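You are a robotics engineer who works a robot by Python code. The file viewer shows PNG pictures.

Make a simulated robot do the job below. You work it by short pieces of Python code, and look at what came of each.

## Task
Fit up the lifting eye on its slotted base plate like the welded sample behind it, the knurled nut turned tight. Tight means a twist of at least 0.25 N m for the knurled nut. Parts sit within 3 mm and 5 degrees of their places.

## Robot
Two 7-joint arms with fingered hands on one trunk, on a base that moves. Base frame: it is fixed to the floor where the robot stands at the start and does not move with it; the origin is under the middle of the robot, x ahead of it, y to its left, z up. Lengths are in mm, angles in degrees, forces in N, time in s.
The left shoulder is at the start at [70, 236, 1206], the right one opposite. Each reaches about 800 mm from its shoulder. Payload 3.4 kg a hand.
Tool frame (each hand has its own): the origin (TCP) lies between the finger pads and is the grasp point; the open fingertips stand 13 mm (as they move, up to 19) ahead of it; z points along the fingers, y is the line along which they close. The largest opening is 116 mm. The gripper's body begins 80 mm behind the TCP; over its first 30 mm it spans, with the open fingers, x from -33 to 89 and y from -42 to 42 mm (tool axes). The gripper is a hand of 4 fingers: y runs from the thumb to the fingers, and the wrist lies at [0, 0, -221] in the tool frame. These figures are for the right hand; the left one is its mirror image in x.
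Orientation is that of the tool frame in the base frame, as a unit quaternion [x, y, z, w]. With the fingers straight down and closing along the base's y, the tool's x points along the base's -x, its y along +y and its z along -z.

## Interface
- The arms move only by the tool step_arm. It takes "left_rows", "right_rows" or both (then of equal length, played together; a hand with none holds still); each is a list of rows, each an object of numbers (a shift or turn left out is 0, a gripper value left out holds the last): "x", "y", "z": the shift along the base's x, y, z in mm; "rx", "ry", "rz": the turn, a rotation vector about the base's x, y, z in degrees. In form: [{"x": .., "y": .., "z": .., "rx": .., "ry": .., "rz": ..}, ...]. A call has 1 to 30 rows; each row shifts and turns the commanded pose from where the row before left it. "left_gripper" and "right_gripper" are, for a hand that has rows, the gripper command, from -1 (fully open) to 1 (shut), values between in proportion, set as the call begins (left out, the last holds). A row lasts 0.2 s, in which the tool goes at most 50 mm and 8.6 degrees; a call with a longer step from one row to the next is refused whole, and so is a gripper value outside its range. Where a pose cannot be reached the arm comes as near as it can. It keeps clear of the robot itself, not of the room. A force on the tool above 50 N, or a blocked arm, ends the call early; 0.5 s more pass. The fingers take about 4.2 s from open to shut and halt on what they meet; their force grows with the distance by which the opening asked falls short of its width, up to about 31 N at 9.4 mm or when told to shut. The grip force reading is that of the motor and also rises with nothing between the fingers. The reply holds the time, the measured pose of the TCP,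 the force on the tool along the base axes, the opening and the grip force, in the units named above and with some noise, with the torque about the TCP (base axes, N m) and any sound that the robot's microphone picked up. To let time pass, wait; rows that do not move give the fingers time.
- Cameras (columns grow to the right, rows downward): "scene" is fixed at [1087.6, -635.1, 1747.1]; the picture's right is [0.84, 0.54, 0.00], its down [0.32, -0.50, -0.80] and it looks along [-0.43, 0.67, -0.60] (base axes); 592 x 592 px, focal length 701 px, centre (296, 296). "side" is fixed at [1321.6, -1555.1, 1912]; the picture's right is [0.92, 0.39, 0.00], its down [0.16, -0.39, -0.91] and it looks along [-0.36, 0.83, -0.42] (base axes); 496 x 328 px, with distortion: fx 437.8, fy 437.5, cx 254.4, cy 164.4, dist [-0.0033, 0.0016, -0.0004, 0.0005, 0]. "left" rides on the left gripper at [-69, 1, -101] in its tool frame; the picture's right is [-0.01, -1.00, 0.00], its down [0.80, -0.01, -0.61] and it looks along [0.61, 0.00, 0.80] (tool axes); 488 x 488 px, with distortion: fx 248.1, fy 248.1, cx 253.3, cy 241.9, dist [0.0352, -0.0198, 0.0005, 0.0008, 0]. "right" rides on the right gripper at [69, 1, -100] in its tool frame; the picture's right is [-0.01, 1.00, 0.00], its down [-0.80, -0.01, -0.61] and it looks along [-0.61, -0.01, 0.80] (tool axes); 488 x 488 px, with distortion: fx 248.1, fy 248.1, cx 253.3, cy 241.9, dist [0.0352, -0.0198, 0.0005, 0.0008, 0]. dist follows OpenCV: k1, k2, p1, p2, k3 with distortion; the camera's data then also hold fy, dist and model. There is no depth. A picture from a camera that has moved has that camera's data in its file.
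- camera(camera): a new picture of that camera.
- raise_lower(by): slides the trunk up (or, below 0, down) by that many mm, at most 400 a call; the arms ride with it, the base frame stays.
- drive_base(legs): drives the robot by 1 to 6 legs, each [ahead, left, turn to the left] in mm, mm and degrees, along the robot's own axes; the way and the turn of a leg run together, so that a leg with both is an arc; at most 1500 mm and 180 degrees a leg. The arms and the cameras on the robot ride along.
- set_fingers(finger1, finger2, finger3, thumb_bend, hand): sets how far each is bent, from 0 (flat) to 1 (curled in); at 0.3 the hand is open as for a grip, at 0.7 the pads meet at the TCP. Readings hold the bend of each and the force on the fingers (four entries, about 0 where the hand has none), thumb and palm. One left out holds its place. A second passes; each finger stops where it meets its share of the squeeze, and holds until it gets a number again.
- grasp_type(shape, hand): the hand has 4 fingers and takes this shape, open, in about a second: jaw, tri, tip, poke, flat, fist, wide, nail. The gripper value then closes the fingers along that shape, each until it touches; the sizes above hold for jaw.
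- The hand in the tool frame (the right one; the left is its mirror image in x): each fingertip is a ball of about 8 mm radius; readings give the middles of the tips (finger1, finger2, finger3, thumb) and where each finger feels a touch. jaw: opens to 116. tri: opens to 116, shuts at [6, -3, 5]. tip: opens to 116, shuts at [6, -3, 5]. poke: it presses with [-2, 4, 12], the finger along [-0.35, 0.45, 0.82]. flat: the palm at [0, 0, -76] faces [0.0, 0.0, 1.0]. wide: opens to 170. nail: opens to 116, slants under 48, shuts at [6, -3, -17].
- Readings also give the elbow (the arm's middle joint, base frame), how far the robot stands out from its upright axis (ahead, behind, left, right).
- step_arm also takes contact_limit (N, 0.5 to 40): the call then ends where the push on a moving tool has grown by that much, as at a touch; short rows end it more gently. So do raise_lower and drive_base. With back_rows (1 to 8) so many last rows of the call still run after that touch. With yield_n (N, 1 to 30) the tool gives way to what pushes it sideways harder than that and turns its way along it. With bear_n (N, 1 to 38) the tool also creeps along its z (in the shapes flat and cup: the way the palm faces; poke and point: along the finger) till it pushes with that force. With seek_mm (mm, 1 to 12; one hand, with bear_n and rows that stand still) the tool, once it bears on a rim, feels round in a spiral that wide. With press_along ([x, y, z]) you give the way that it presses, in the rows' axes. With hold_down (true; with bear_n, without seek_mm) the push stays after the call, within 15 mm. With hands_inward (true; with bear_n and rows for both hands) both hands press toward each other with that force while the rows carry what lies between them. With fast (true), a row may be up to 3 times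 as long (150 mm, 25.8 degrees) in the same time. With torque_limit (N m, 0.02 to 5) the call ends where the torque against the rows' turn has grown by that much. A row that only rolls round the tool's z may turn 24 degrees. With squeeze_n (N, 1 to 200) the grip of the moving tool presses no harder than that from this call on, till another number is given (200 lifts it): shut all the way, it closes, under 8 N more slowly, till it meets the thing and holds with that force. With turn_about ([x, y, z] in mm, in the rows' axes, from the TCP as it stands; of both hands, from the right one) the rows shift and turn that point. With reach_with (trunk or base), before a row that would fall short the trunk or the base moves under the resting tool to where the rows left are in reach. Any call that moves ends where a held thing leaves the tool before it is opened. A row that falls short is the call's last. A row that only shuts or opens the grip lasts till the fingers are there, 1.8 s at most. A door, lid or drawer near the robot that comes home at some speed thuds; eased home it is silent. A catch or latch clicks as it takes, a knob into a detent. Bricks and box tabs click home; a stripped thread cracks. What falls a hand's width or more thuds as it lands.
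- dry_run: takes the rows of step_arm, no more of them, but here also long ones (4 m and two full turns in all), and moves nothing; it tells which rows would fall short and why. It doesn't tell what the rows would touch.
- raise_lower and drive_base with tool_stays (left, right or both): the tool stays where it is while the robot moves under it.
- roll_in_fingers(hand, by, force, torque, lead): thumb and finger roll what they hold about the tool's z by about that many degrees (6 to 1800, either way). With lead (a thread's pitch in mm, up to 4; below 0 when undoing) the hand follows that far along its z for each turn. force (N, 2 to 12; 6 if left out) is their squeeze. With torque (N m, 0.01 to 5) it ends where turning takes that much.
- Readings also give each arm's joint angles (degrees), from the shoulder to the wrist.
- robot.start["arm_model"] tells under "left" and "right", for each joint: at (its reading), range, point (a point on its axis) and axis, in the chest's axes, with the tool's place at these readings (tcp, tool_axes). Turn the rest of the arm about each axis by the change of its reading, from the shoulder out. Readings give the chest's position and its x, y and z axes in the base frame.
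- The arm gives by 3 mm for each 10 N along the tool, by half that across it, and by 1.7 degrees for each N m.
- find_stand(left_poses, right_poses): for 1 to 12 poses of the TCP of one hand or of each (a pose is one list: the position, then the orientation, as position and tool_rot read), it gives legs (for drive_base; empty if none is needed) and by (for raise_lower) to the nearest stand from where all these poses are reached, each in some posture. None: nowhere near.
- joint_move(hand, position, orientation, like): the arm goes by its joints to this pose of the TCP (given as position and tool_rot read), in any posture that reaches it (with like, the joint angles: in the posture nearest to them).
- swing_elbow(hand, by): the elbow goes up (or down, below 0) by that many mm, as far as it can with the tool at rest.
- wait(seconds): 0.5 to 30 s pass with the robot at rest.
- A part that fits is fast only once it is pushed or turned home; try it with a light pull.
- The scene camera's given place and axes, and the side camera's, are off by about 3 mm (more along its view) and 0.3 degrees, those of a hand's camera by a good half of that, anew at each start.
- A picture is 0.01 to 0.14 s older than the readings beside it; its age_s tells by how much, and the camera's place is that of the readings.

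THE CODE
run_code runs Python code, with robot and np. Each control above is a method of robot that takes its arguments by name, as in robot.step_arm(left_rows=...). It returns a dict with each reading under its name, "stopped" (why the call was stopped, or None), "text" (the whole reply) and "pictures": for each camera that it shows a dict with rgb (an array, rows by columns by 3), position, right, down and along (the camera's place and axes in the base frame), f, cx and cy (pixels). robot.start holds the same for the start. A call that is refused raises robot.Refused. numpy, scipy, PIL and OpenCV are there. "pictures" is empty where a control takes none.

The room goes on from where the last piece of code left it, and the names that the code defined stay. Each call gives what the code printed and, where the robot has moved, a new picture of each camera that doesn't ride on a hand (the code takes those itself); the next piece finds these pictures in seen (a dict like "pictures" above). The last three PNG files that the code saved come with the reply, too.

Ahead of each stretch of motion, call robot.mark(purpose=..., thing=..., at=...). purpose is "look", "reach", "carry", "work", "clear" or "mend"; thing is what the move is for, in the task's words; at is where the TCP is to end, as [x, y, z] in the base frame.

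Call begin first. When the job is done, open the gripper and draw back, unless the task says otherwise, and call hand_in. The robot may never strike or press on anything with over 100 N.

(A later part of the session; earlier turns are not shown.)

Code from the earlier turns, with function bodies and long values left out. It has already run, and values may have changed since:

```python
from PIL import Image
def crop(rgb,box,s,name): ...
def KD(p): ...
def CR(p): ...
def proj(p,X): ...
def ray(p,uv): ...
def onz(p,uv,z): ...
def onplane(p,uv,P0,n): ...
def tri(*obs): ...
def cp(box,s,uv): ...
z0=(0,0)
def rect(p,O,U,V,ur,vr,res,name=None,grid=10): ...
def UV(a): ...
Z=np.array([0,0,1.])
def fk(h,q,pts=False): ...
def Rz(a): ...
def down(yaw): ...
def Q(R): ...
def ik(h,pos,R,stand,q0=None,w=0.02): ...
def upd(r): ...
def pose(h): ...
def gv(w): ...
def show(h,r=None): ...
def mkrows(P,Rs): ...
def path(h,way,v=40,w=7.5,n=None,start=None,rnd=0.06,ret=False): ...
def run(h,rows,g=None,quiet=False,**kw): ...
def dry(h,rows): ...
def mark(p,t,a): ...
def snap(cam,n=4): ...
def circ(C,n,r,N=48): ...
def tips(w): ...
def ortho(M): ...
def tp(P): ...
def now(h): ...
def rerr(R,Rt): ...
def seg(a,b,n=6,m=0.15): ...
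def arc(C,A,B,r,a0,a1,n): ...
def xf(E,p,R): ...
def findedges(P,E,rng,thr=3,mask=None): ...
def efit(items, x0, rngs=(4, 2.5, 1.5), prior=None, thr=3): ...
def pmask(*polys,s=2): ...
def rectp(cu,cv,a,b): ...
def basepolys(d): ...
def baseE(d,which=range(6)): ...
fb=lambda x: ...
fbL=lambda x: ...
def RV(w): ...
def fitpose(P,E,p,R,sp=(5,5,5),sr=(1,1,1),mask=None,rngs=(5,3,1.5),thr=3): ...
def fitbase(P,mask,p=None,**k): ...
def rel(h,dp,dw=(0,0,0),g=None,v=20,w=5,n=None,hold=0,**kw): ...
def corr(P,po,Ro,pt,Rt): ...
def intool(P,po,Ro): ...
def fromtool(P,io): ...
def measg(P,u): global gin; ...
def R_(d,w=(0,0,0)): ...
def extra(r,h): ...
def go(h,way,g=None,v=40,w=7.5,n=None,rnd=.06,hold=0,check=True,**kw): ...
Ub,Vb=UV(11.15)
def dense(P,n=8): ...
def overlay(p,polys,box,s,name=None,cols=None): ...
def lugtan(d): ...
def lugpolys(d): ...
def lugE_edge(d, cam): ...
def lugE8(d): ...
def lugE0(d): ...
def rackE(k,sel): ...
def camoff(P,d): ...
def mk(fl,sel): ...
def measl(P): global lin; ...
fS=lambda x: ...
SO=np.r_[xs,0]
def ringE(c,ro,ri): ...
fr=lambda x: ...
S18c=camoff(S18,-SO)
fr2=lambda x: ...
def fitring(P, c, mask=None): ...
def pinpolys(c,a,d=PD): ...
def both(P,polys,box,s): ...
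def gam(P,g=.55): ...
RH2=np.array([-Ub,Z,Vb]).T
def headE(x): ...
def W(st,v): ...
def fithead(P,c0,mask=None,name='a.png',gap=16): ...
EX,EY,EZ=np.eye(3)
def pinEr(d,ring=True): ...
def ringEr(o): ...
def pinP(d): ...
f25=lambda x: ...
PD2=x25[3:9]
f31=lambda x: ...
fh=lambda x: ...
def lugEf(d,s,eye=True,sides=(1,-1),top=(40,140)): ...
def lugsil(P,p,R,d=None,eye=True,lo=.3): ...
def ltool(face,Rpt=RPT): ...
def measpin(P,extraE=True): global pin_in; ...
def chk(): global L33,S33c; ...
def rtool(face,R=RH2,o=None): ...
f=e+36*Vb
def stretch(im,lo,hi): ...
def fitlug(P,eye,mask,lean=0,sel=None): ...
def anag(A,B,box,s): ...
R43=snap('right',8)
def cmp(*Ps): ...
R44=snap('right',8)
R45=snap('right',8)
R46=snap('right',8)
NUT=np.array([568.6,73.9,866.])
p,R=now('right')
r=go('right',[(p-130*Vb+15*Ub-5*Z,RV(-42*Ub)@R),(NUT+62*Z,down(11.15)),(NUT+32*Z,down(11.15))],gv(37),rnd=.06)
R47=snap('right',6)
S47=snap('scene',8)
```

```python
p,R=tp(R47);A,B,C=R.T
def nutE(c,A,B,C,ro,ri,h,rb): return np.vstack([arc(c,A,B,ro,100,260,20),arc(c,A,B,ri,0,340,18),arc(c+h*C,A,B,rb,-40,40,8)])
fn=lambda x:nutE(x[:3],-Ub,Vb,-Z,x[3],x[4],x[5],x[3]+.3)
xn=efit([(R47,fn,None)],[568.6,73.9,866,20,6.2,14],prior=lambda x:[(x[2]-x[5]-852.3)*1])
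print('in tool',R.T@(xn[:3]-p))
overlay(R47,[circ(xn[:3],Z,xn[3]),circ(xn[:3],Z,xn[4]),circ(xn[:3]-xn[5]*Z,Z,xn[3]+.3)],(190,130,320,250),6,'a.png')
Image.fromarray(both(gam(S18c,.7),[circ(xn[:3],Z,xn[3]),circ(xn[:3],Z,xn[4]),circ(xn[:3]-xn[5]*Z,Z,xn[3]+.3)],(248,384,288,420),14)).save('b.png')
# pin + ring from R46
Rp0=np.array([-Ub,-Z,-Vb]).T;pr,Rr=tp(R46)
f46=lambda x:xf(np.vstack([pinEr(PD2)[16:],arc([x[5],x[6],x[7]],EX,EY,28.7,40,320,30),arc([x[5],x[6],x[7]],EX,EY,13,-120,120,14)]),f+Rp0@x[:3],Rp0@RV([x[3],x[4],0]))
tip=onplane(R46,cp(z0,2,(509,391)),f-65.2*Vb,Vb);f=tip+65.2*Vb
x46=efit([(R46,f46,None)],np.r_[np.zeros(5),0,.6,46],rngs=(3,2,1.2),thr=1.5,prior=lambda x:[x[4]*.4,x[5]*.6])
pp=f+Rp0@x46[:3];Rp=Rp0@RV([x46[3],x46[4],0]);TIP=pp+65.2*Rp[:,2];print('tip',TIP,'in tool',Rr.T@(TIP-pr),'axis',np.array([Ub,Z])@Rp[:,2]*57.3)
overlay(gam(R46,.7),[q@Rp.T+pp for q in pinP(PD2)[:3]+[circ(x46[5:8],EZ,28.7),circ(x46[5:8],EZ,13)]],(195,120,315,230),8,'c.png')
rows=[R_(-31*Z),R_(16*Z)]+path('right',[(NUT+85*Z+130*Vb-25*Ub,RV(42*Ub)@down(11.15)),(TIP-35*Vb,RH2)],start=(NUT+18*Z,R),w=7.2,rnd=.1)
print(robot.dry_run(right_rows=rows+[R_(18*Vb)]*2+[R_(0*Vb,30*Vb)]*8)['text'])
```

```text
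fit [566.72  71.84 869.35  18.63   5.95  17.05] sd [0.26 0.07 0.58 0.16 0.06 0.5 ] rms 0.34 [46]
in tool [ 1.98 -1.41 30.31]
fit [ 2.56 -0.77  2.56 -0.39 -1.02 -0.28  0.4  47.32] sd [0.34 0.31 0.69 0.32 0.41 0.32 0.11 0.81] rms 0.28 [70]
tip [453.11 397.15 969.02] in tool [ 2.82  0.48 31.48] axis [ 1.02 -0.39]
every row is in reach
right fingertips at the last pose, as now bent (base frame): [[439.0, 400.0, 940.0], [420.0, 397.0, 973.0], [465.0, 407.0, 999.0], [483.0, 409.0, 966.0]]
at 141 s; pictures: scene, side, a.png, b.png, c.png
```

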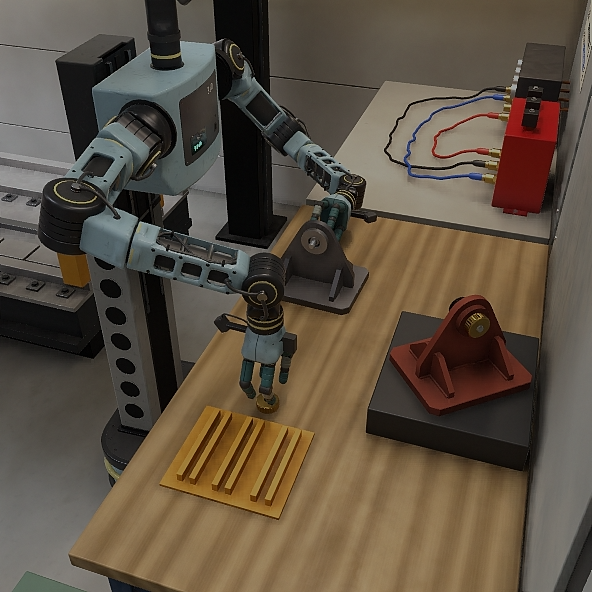

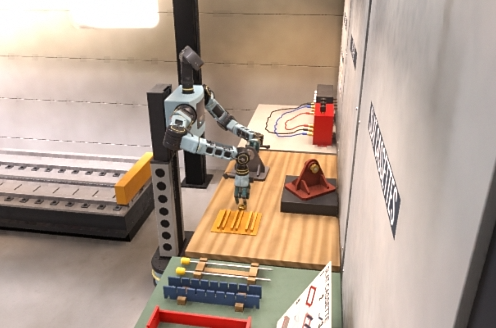

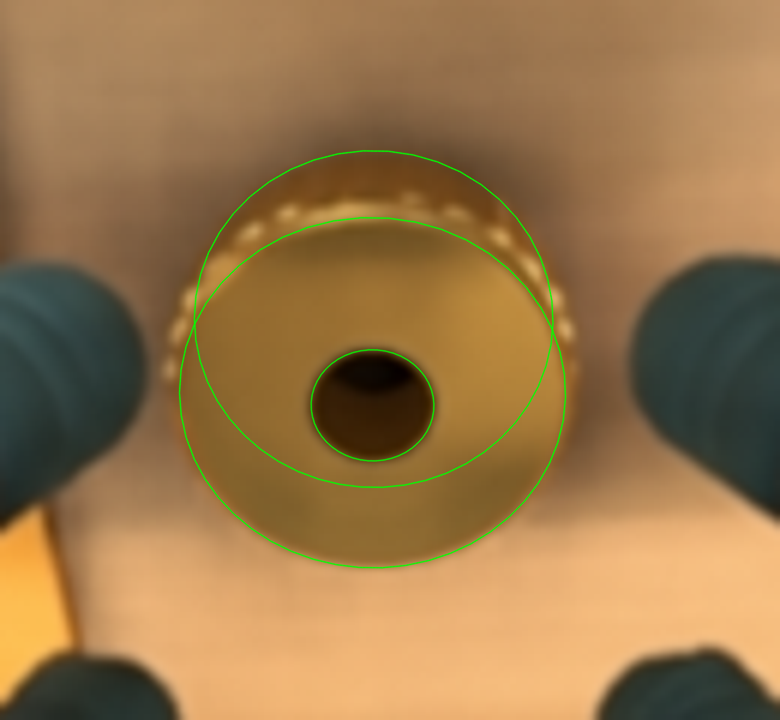

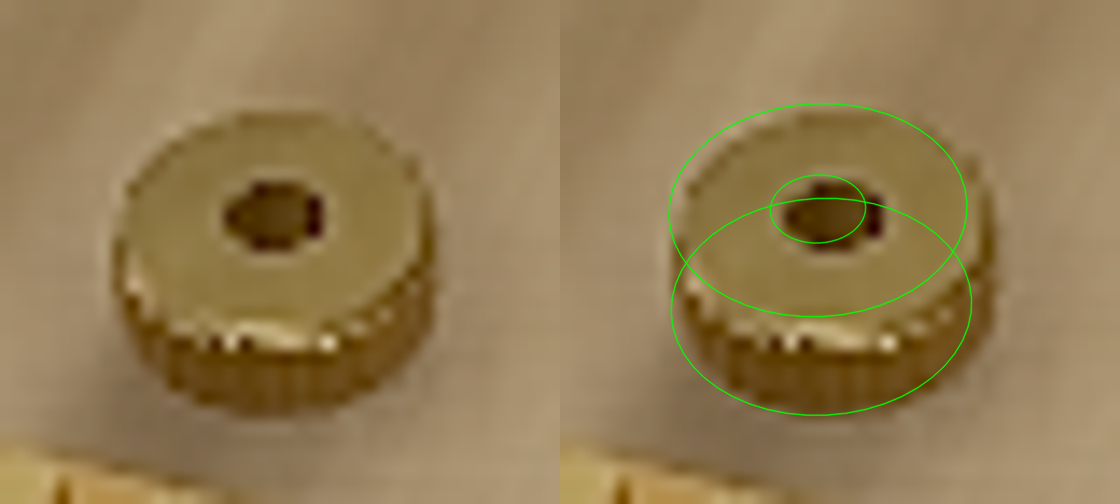

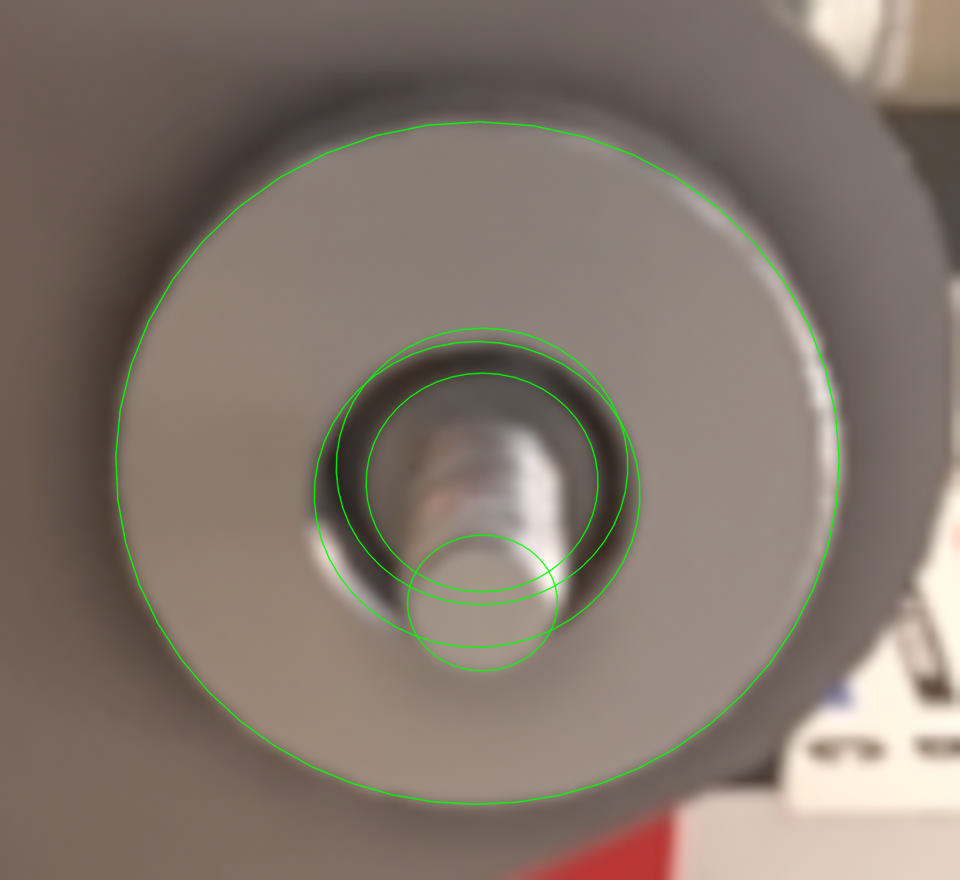

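```python
r=rel('right',R@[1.0,-2.0,32.5],(.1,.15,-.4),v=12)
R48=snap('right',6)
mN=pmask([(0,976),(0,500),(340,340),(420,340),(447,385),(425,440),(455,480),(462,520),(400,600),(340,976)],[(976,976),(976,500),(680,340),(600,340),(570,385),(595,440),(562,480),(555,520),(620,600),(680,976)])
def fitnut(P,c,mask=mN,name='a.png'):
    p,R=tp(P);A,B,C=R.T
    x=efit([(P,lambda x:np.vstack([nutE(p+R@x,A,B,C,18.85,6.02,16,19.2)]),mask)],c,rngs=(5,2.5,1.2));c=p+R@x
    overlay(gam(P,.8),[circ(c,C,18.85),circ(c,C,6),circ(c+16*C,C,19.2)],(170,140,340,290),6,name);return x
x=fitnut(R48,[.3,.6,-1],name='b.png')
assert np.linalg.norm(x[:2]-[.3,.6])<3 and max(r['right_finger forces'])<1
```

```text
t 142.4 stop None | right [564.7, 72.2, 866.2] [-0.097, 0.995, 0.0, 0.001] F [0.3, -0.5, -0.6] T [0.01, -0.04, -0.02] w 36.9 ff [0.0, 0.0, 0.1, 0.0, 0.0, 0.0] q [-47.0, 98.7, 22.1, 99.6, 91.8, -64.0, -69.5]
fit [-0.97 -0.37 -0.7 ] sd [0.15 0.06 0.21] rms 0.20 [36]
at 142 s; pictures: scene, side, b.png
```

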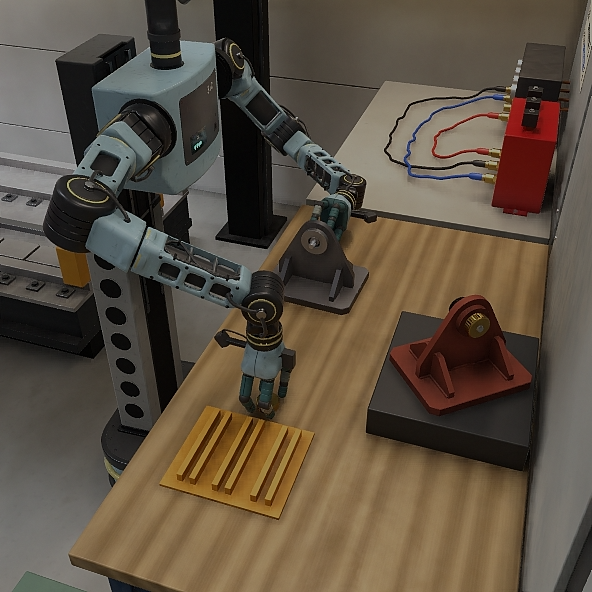

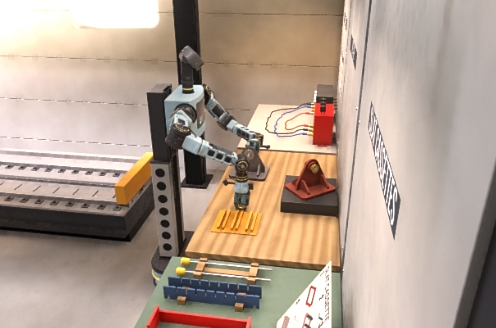

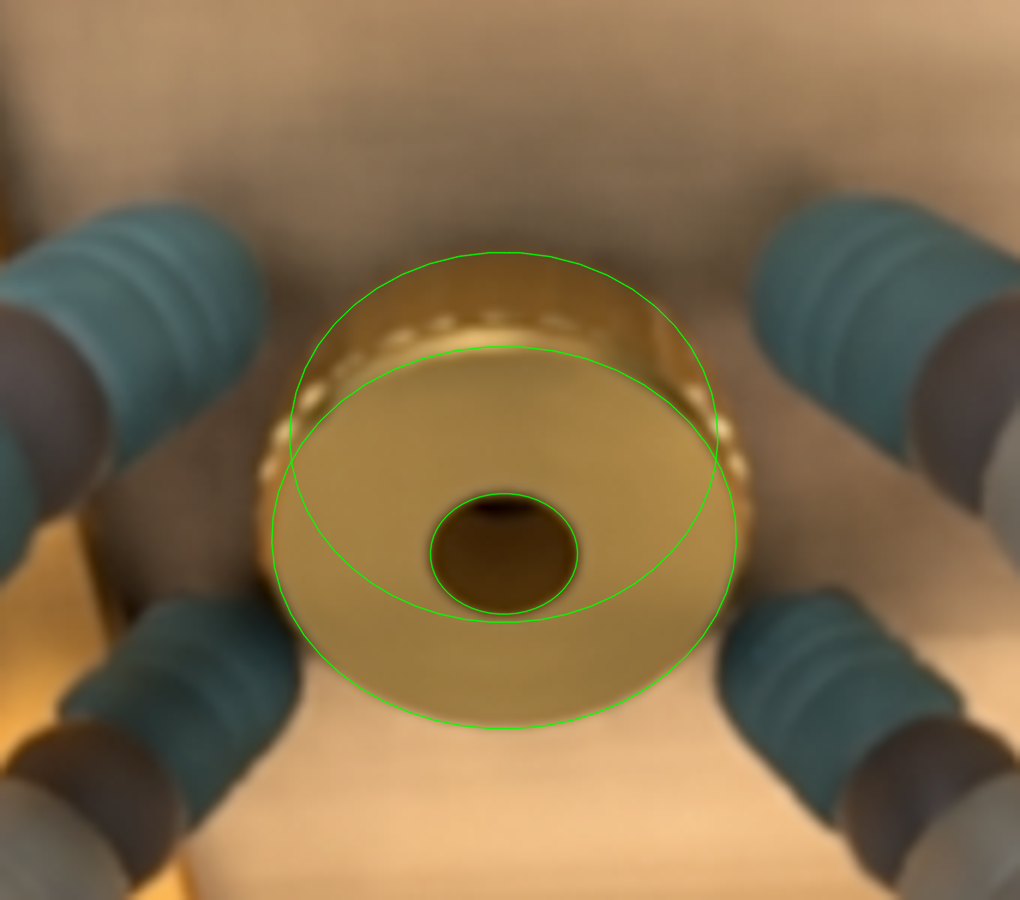

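```python
r=run('right',[R_(.7*Ub-.7*Vb)]+[{'x':0.}]*7,g=1,squeeze_n=14);print(r.get('right_touch'),r['right_fingertips'])
R49=snap('right',6);x=fitnut(R49,[0,.5,-.7])
p,R=now('right');nin=x+[0,0,16]
RN=RV(-0.7*Z)@RH2
print(RN[:,2]@Ub*57.3, -Rp[:,2]@Ub*57.3)
```

```text
t 145.7 stop None | right [566.7, 71.9, 866.2] [-0.097, 0.995, 0.0, 0.001] F [-0.3, -0.2, -0.8] T [-0.01, 0.02, 0.0] w 19.3 ff [7.5, 7.9, 7.3, 0.0, 6.9, 0.1] q [-47.1, 98.8, 22.1, 99.3, 92.0, -63.9, -69.9]
[[13.6, 13.6, 4.0], [-15.1, 15.4, 3.7], [-13.6, -12.4, 3.9], [15.5, -10.1, 3.2]] [[18.9, 15.9, 3.6], [-18.9, 19.3, 3.8], [-18.9, -16.5, 4.8], [17.9, -13.6, 3.9]]
fit [-0.38  1.18 -0.59] sd [0.21 0.07 0.3 ] rms 0.33 [33]
0.7000341478596626 -1.0212803187624688
at 146 s; pictures: scene, side, a.png
```

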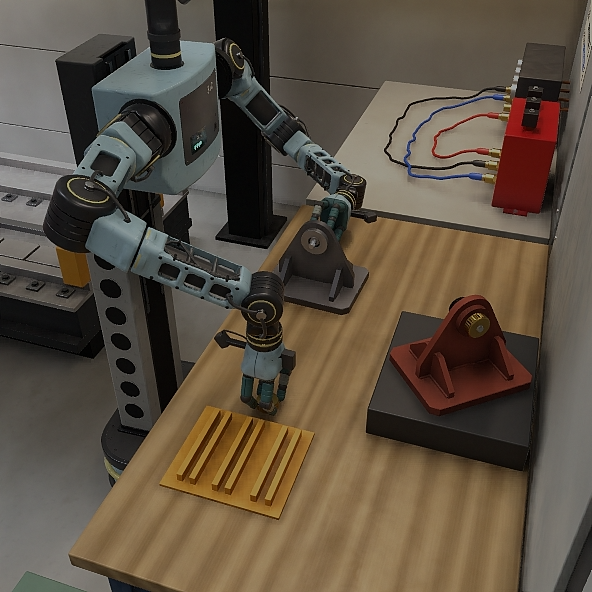

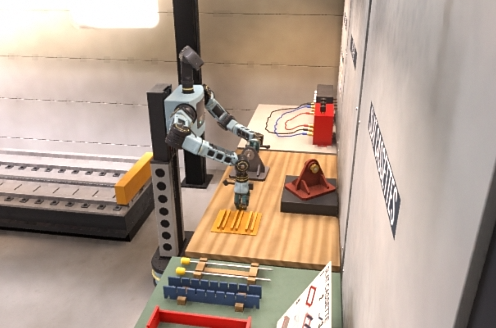

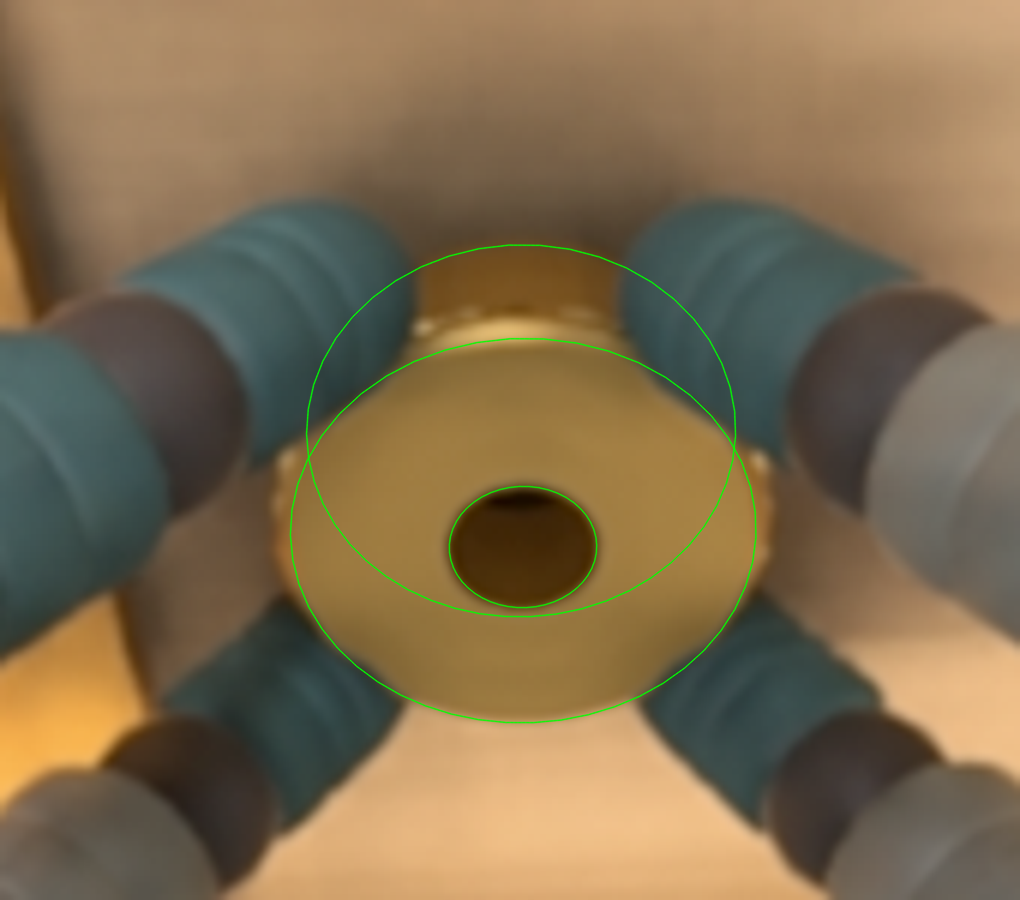

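```python
RN=RV(0.5*Z)@RH2
pre=rtool(TIP-22*Vb,RN,nin)
rows=[R_(6*Z),R_(10*Z)]+path('right',[(NUT+85*Z+130*Vb-25*Ub,RV(42*Ub)@R),pre],start=(p+16*Z,R),w=7.2,rnd=.1)
t=dry('right',rows);assert 'short' not in t
mark('carry','knurled nut',rtool(TIP,RN,nin)[0])
r=run('right',rows);show('left');print(r['right_elbow'],r["right joints allow a turn about the tool's z of"])
R50=snap('right',8);x=fitnut(R50,nin-[0,0,16]);crop(gam(R50,.7)['rgb'],(0,0,488,488),2,'b.png')
```

```text
17 rows: every row is in reach
right fingertips at the last pose, as now bent (base frame): [[440.0, 359.0, 984.0], [477.0, 367.0, 987.0], [477.0, 367.0, 951.0], [440.0, 359.0, 954.0]]
t 150.6 stop None | right [458.3, 360.0, 965.8] [-0.07, 0.703, 0.703, -0.076] F [-0.1, -0.5, -1.9] T [-0.01, -0.03, -0.03] w 19.3 ff [11.6, 12.1, 12.7, 0.1, 12.7, 0.1] q [-8.7, 54.5, -12.4, 103.9, 144.4, -66.3, -100.6]
t 150.6 stop None | left [440.8, 459.9, 966.1] [0.076, -0.682, 0.724, -0.075] F [-0.9, 1.6, -0.2] T [0.05, -0.02, -0.04] w 24.5 ff [18.6, 18.9, 19.4, 0.0, 23.0, 0.0] q [24.7, 32.2, -51.5, 95.5, -44.4, 50.0, -96.0]
[249.3, -13.6, 1037.1] [280.0, -90.0]
fit [-1.08  1.01  0.01] sd [0.61 0.11 0.76] rms 0.50 [27]
at 151 s; pictures: scene, side, a.png, b.png
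```

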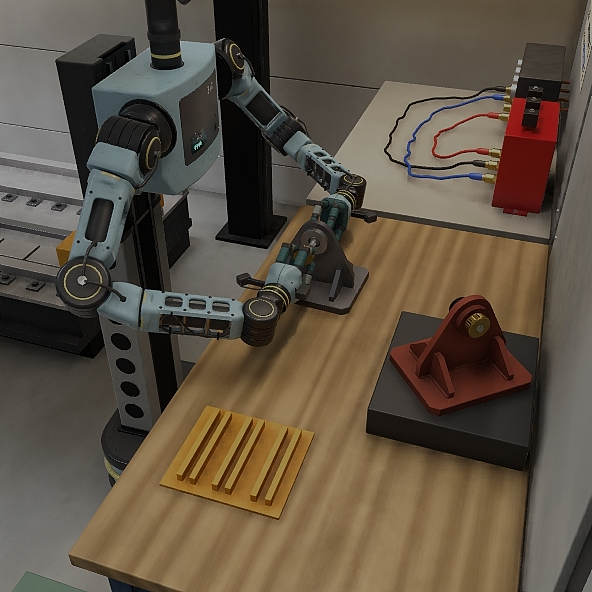

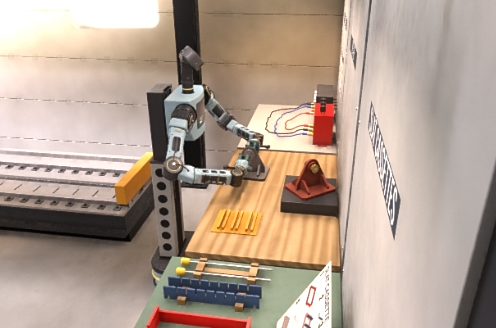

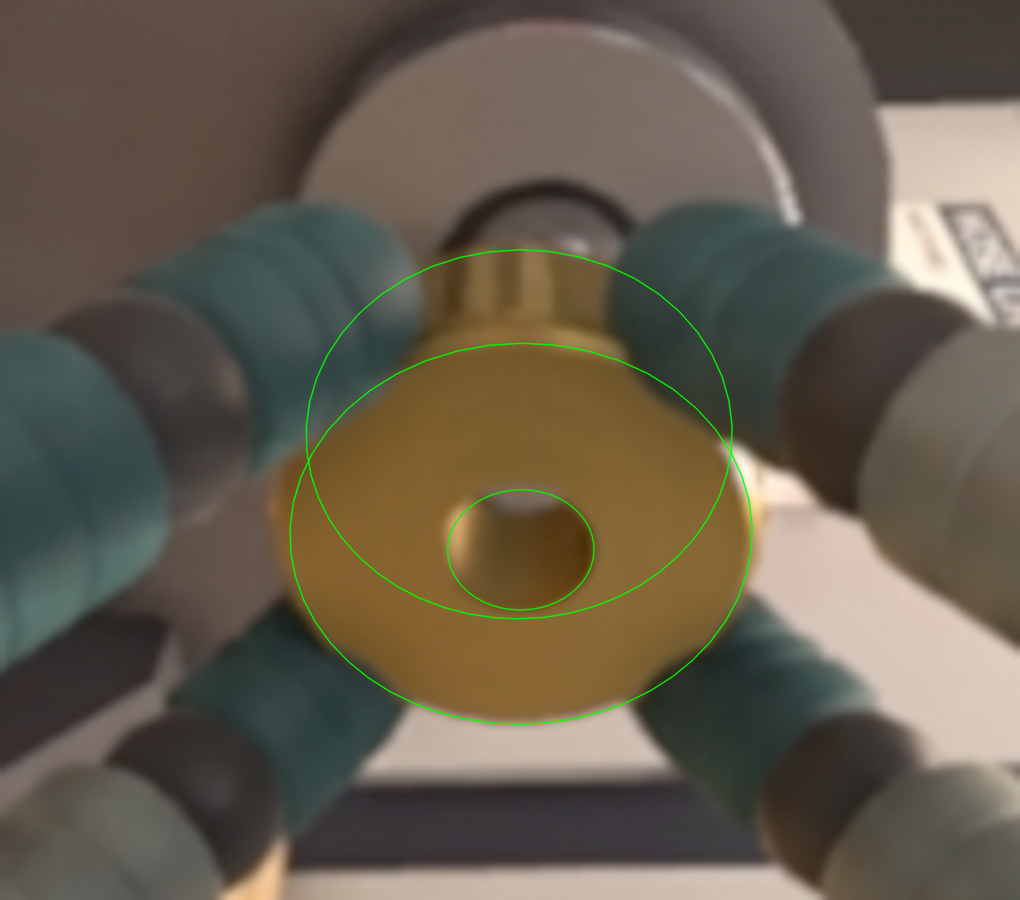

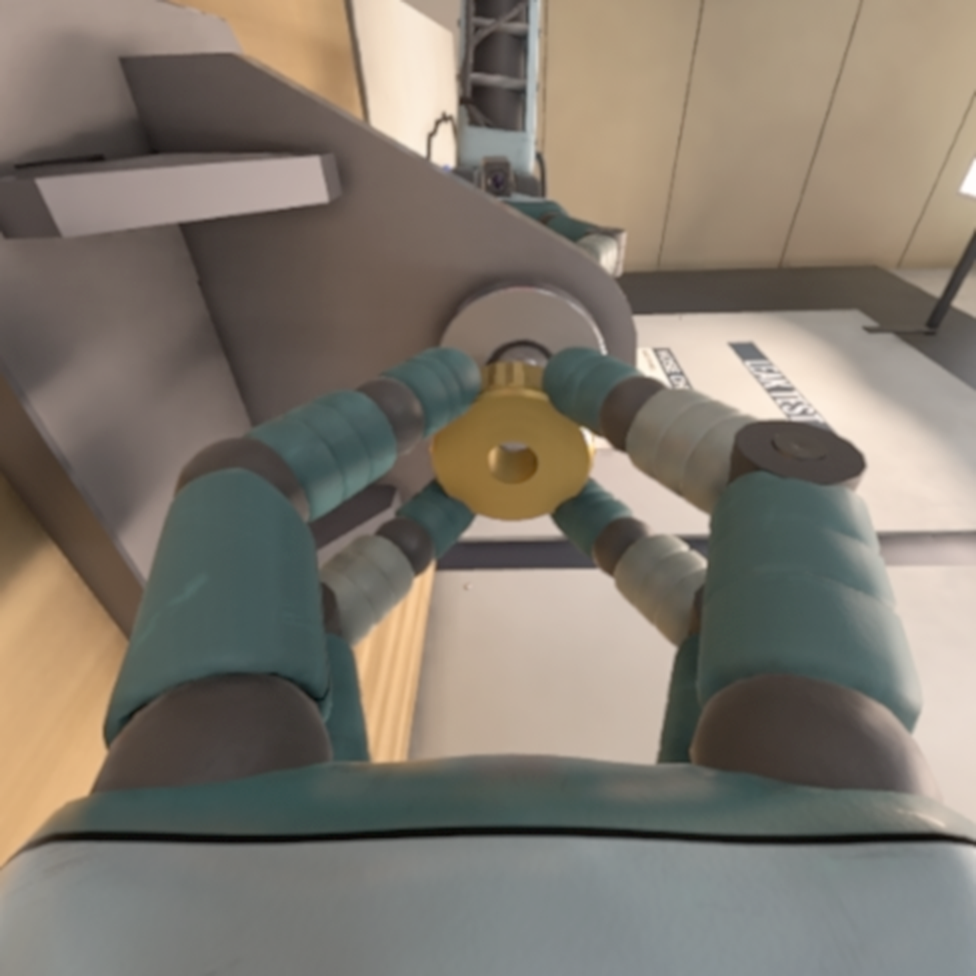

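```python
RC=pp+Rp@x46[5:8]
eye46=RC+15.5*Vb+.7*Z
# reference edges: hand-picked in R46, placed on their known planes, then snapped to the picture
def refseg(P,a,b,P0,n,N=8): return seg(onplane(P,cp(z0,2,a),P0,n),onplane(P,cp(z0,2,b),P0,n),N,.1)
gtop=np.array([0,0,eye46[2]-56.5])
E=np.vstack([refseg(R46,(250,42),(570,228),eye46+6*Vb,Vb,16),refseg(R46,(85,20),(190,13),eye46-6*Vb,Vb),refseg(R46,(145,205),(212,390),eye46-6*Vb,Vb,10),
 refseg(R46,(288,124),(298,174),gtop,Z,6),refseg(R46,(40,203),(290,177),eye46-53*Ub,Ub,12),refseg(R46,(130,127),(285,123),eye46-63*Ub,Ub,8),
 arc(RC,Rp[:,0],Rp[:,1],28.7,-75,75,24),arc(RC,Rp[:,0],Rp[:,1],13,-50,50,10)])
def snapE(P,E,rng=2.5):
    q,n,ok=findedges(P,E,rng,1.5);E=E[ok].copy()
    for i,uv in enumerate(q[ok]): E[i,:3]=P['position']+ray(P,uv)*np.linalg.norm(E[i,:3]-P['position'])
    return E
EREF=snapE(R46,E);print(len(E),len(EREF))
mNH=pmask([(0,976),(100,700),(175,450),(290,390),(410,340),(470,342),(490,358),(540,358),(560,340),(620,340),(720,385),(850,420),(940,470),(976,976)])
def reg(P,x0=(0,0,0),mask=mNH):
    x=efit([(P,lambda x:xf(EREF-np.r_[RC,0,0,0],RC+x[:3],RV(x[3:])),mask)],np.r_[x0,0,0,0],rngs=(5,3,1.5,1.),thr=1.5,prior=lambda x:x[3:]*1.5)
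    overlay(gam(P,.7),[[RC+x[:3]+RV(x[3:])@(q-RC)] for q in EREF[:,:3]]+[circ(TIP+x[:3],Vb,5.5)],(0,0,340,280),3,'a.png');return x[:3]
dT=reg(R50);p,R=tp(R50);nin=np.array([-.4,1.0,15.4])
print('nut front - tip',np.array([Ub,Vb,Z])@(p+R@nin-TIP-dT),rerr(R,RN))
S50=snap('scene',8);S50c=camoff(S50,-SO);S47c=camoff(S47,-SO)
xr=efit([(S47c,lambda x:arc(RC+x[0]*Ub+x[1]*Z,Ub,Z,28.7,110,340,30),None)],[0,0]);so=xr[0]*Ub+xr[1]*Z
nb=p+R@(nin-[0,0,16])-dT+so
Image.fromarray(np.hstack([overlay(gam(S47c,.6),[circ(TIP+so,Vb,5.5),circ(RC+so,Vb,28.7)],(286,220,336,280),13),overlay(gam(S50c,.6),[circ(TIP+so,Vb,5.5),circ(nb,Vb,19.5),circ(nb,Vb,6),circ(nb+16*Vb,Vb,19.5)],(286,220,336,280),13)])).save('b.png')
```

```text
94 94
fit [ 0.89 -0.67  2.05  0.32  0.38 -0.36] sd [0.04 0.3  0.06 0.17 0.05 0.06] rms 0.29 [88]
nut front - tip [ -2.82 -21.57  -3.66] [-0.04  0.52  0.24]
fit [2.32 2.17] sd [0.26 0.28] rms 0.36 [30]
at 151 s; pictures: a.png, b.png
```

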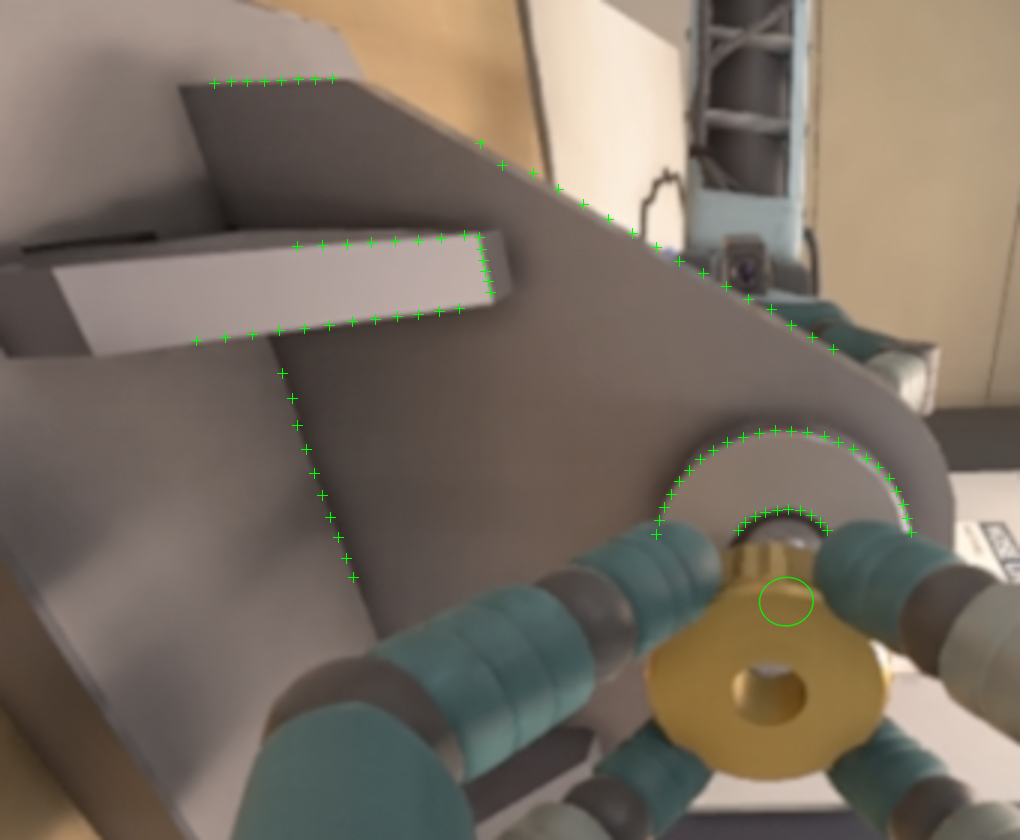

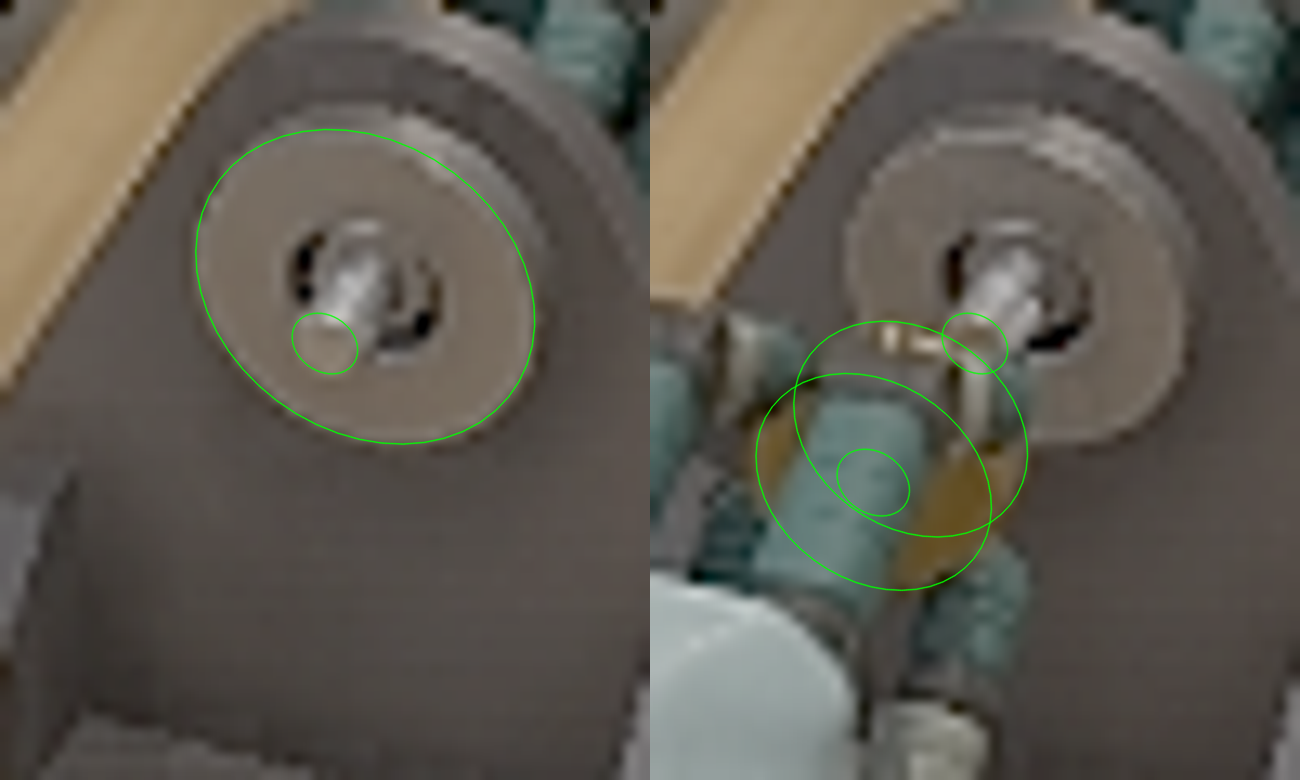

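```python
r=run('right',[R_(1.4*Ub+1.8*Z+5*Vb)]*2+[R_(4*Vb),R_(3*Vb)])
def nutrel():
    global Rn,dT
    Rn=snap('right',8);dT=reg(Rn,dT*.5);p,R=tp(Rn);d=np.array([Ub,Vb,Z])@(p+R@nin-TIP-dT);print('nut front - tip',d,rerr(R,RN));return d
d=nutrel()
```

```text
t 152.1 stop None | right [458.7, 377.6, 969.4] [-0.07, 0.703, 0.703, -0.076] F [0.0, 0.7, -0.7] T [-0.02, -0.03, 0.02] w 19.3 ff [11.4, 12.2, 12.8, 0.1, 12.7, 0.0] q [-6.0, 52.9, -14.6, 104.9, 142.4, -64.2, -98.5]
fit [ 0.33 -2.03  1.52  1.06  0.16  0.  ] sd [0.04 0.25 0.07 0.13 0.04 0.04] rms 0.26 [84]
nut front - tip [ 1.93 -3.86  0.71] [-0.09  0.46  0.16]
at 152 s; pictures: scene, side, a.png
```

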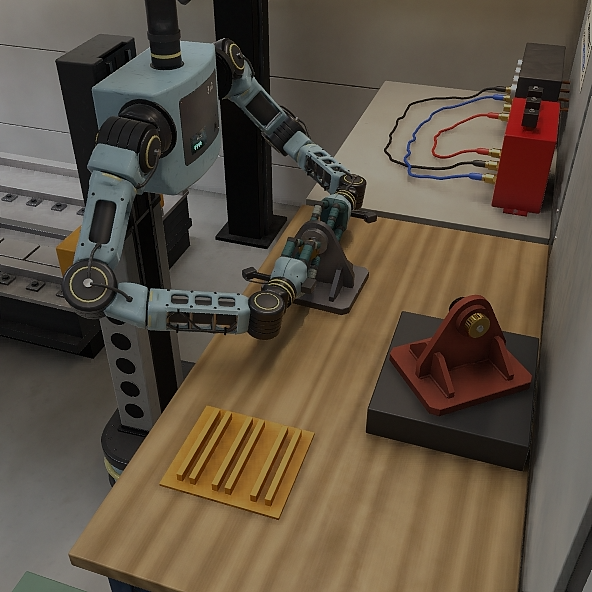

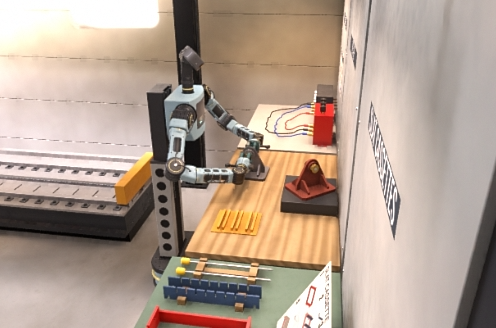

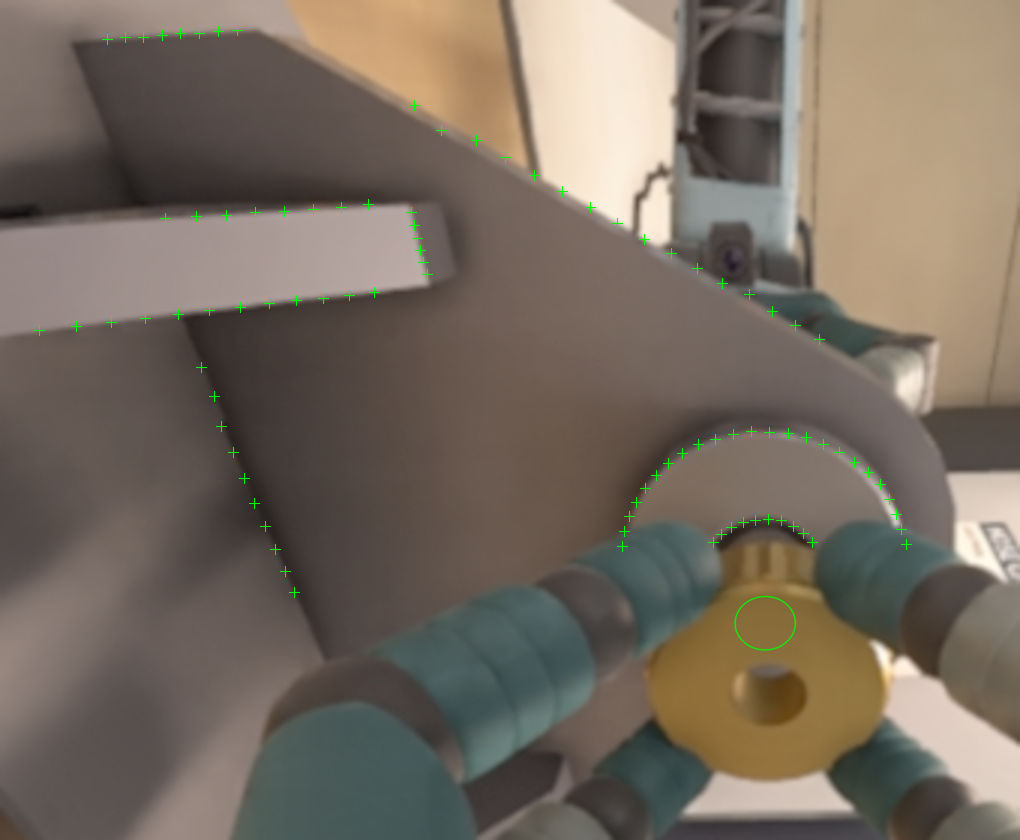

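```python
r=run('right',[R_(-.8*Ub-.25*Z+.8*Vb)]*2)
d=nutrel()
if np.hypot(d[0],d[2])<1.0:
    r=run('right',[{'x':0.}]*7,bear_n=4);extra(r,'right');show('left');d=nutrel()
crop(gam(Rn,.8)['rgb'],(170,130,340,280),6,'b.png')
```

```text
t 153.1 stop None | right [457.6, 377.4, 969.3] [-0.07, 0.703, 0.703, -0.076] F [-0.2, 0.4, -0.9] T [-0.02, 0.0, -0.03] w 19.3 ff [11.4, 13.3, 12.8, 0.0, 13.3, 0.0] q [-6.3, 53.0, -14.4, 105.1, 142.4, -64.1, -98.5]
fit [ 1.58 -2.86  1.62  1.17  0.05 -0.09] sd [0.04 0.25 0.08 0.13 0.04 0.05] rms 0.28 [81]
nut front - tip [ 0.9  -3.61  0.83] [-0.06  0.38  0.16]
at 153 s; pictures: scene, side, a.png, b.png
```

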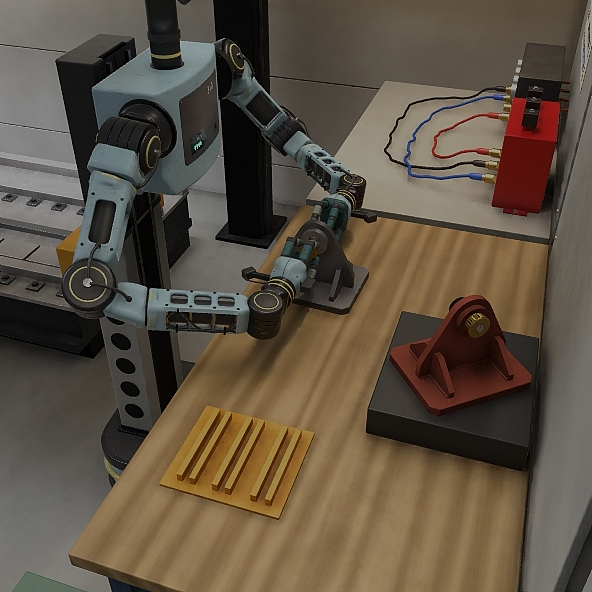

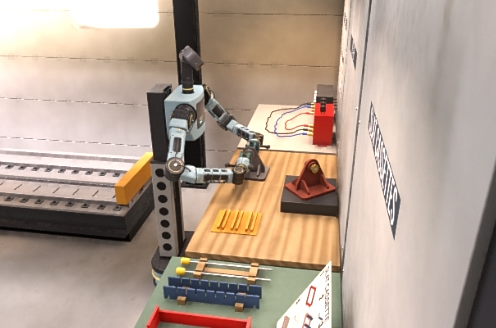

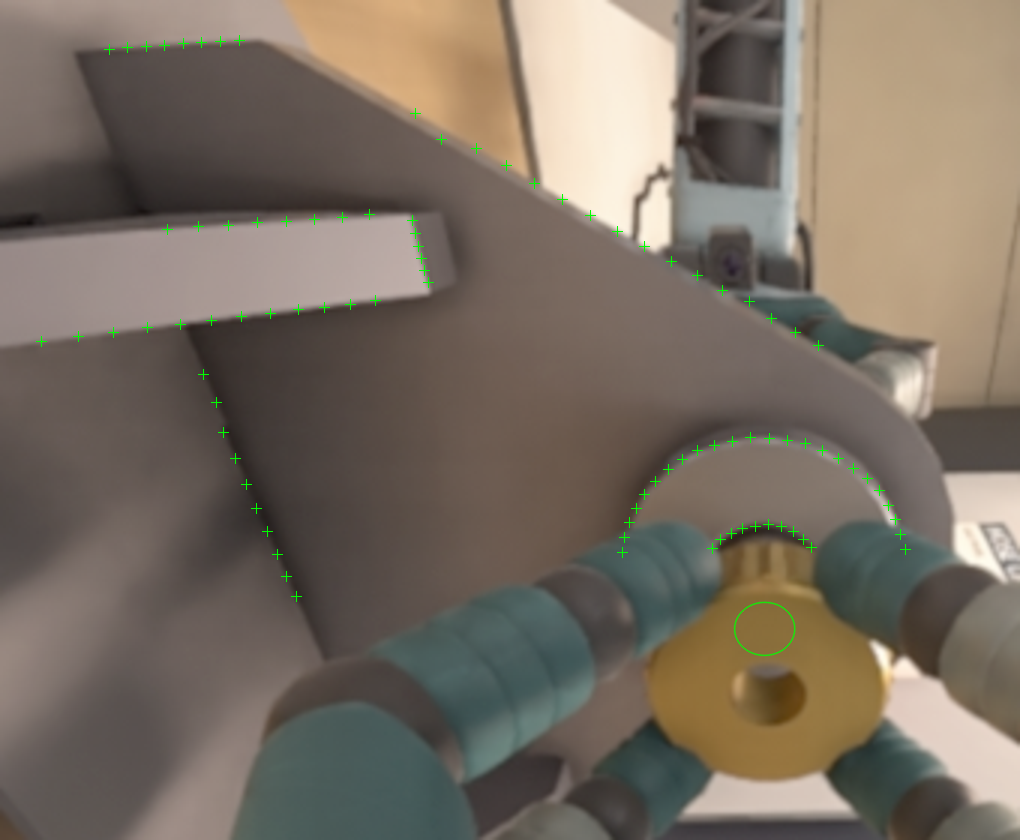

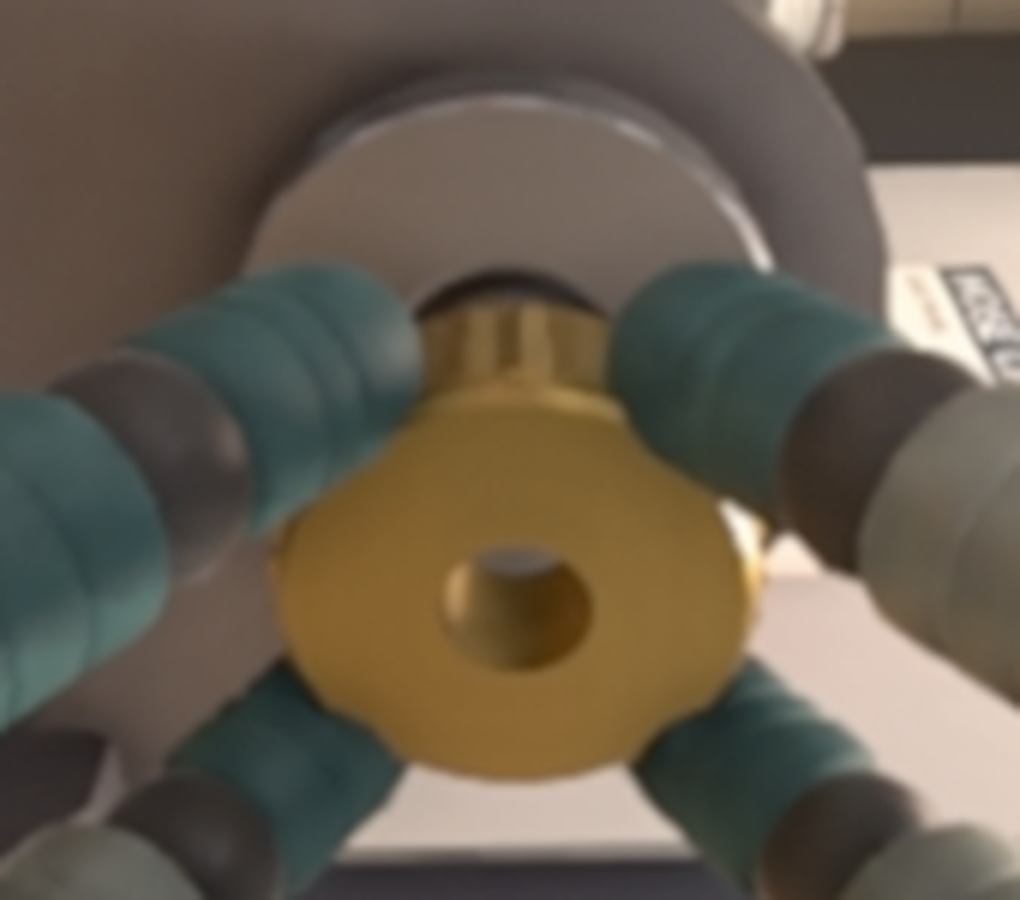

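```python
r=run('right',[R_(-.8*Ub-.7*Z+1*Vb)])
r=run('right',[{'x':0.}]*7,bear_n=4);extra(r,'right');show('left');print(r.get('left_mean force'));d=nutrel()
crop(gam(Rn,.8)['rgb'],(170,130,340,280),6,'b.png')
L51=snap('left');crop(gam(L51,.6)['rgb'],(170,130,340,280),6,'c.png')
```

```text
t 153.9 stop None | right [456.0, 377.8, 970.0] [-0.07, 0.703, 0.703, -0.076] F [0.3, -0.5, -1.5] T [0.01, -0.01, 0.02] w 19.3 ff [11.2, 13.5, 12.8, 0.1, 13.2, 0.0] q [-6.7, 53.1, -14.3, 105.6, 142.4, -63.8, -98.5]
t 156.0 stop None | right [455.7, 383.5, 968.7] [-0.07, 0.703, 0.704, -0.075] F [0.7, -0.7, -2.7] T [0.0, 0.02, -0.02] w 19.1 ff [11.3, 13.0, 13.7, 0.0, 12.8, 0.0] q [-6.0, 52.4, -15.1, 105.9, 141.6, -63.0, -98.0]
   mean F [-0.1, -0.91, -1.27]
t 156.0 stop None | left [440.9, 459.9, 965.7] [0.076, -0.681, 0.724, -0.075] F [-1.6, 3.0, -0.4] T [0.06, 0.0, -0.01] w 24.5 ff [25.4, 23.8, 23.3, 0.1, 28.1, 0.0] q [24.6, 32.3, -51.5, 95.6, -44.3, 50.0, -96.1]
[-1.29, 2.28, -0.08]
fit [ 1.99 -3.41  0.09  1.29 -0.03 -0.1 ] sd [0.06 0.39 0.11 0.18 0.05 0.06] rms 0.34 [72]
nut front - tip [0.13 4.   0.88] [-0.16  0.45  0.13]
at 156 s; pictures: scene, side, a.png, b.png, c.png
```

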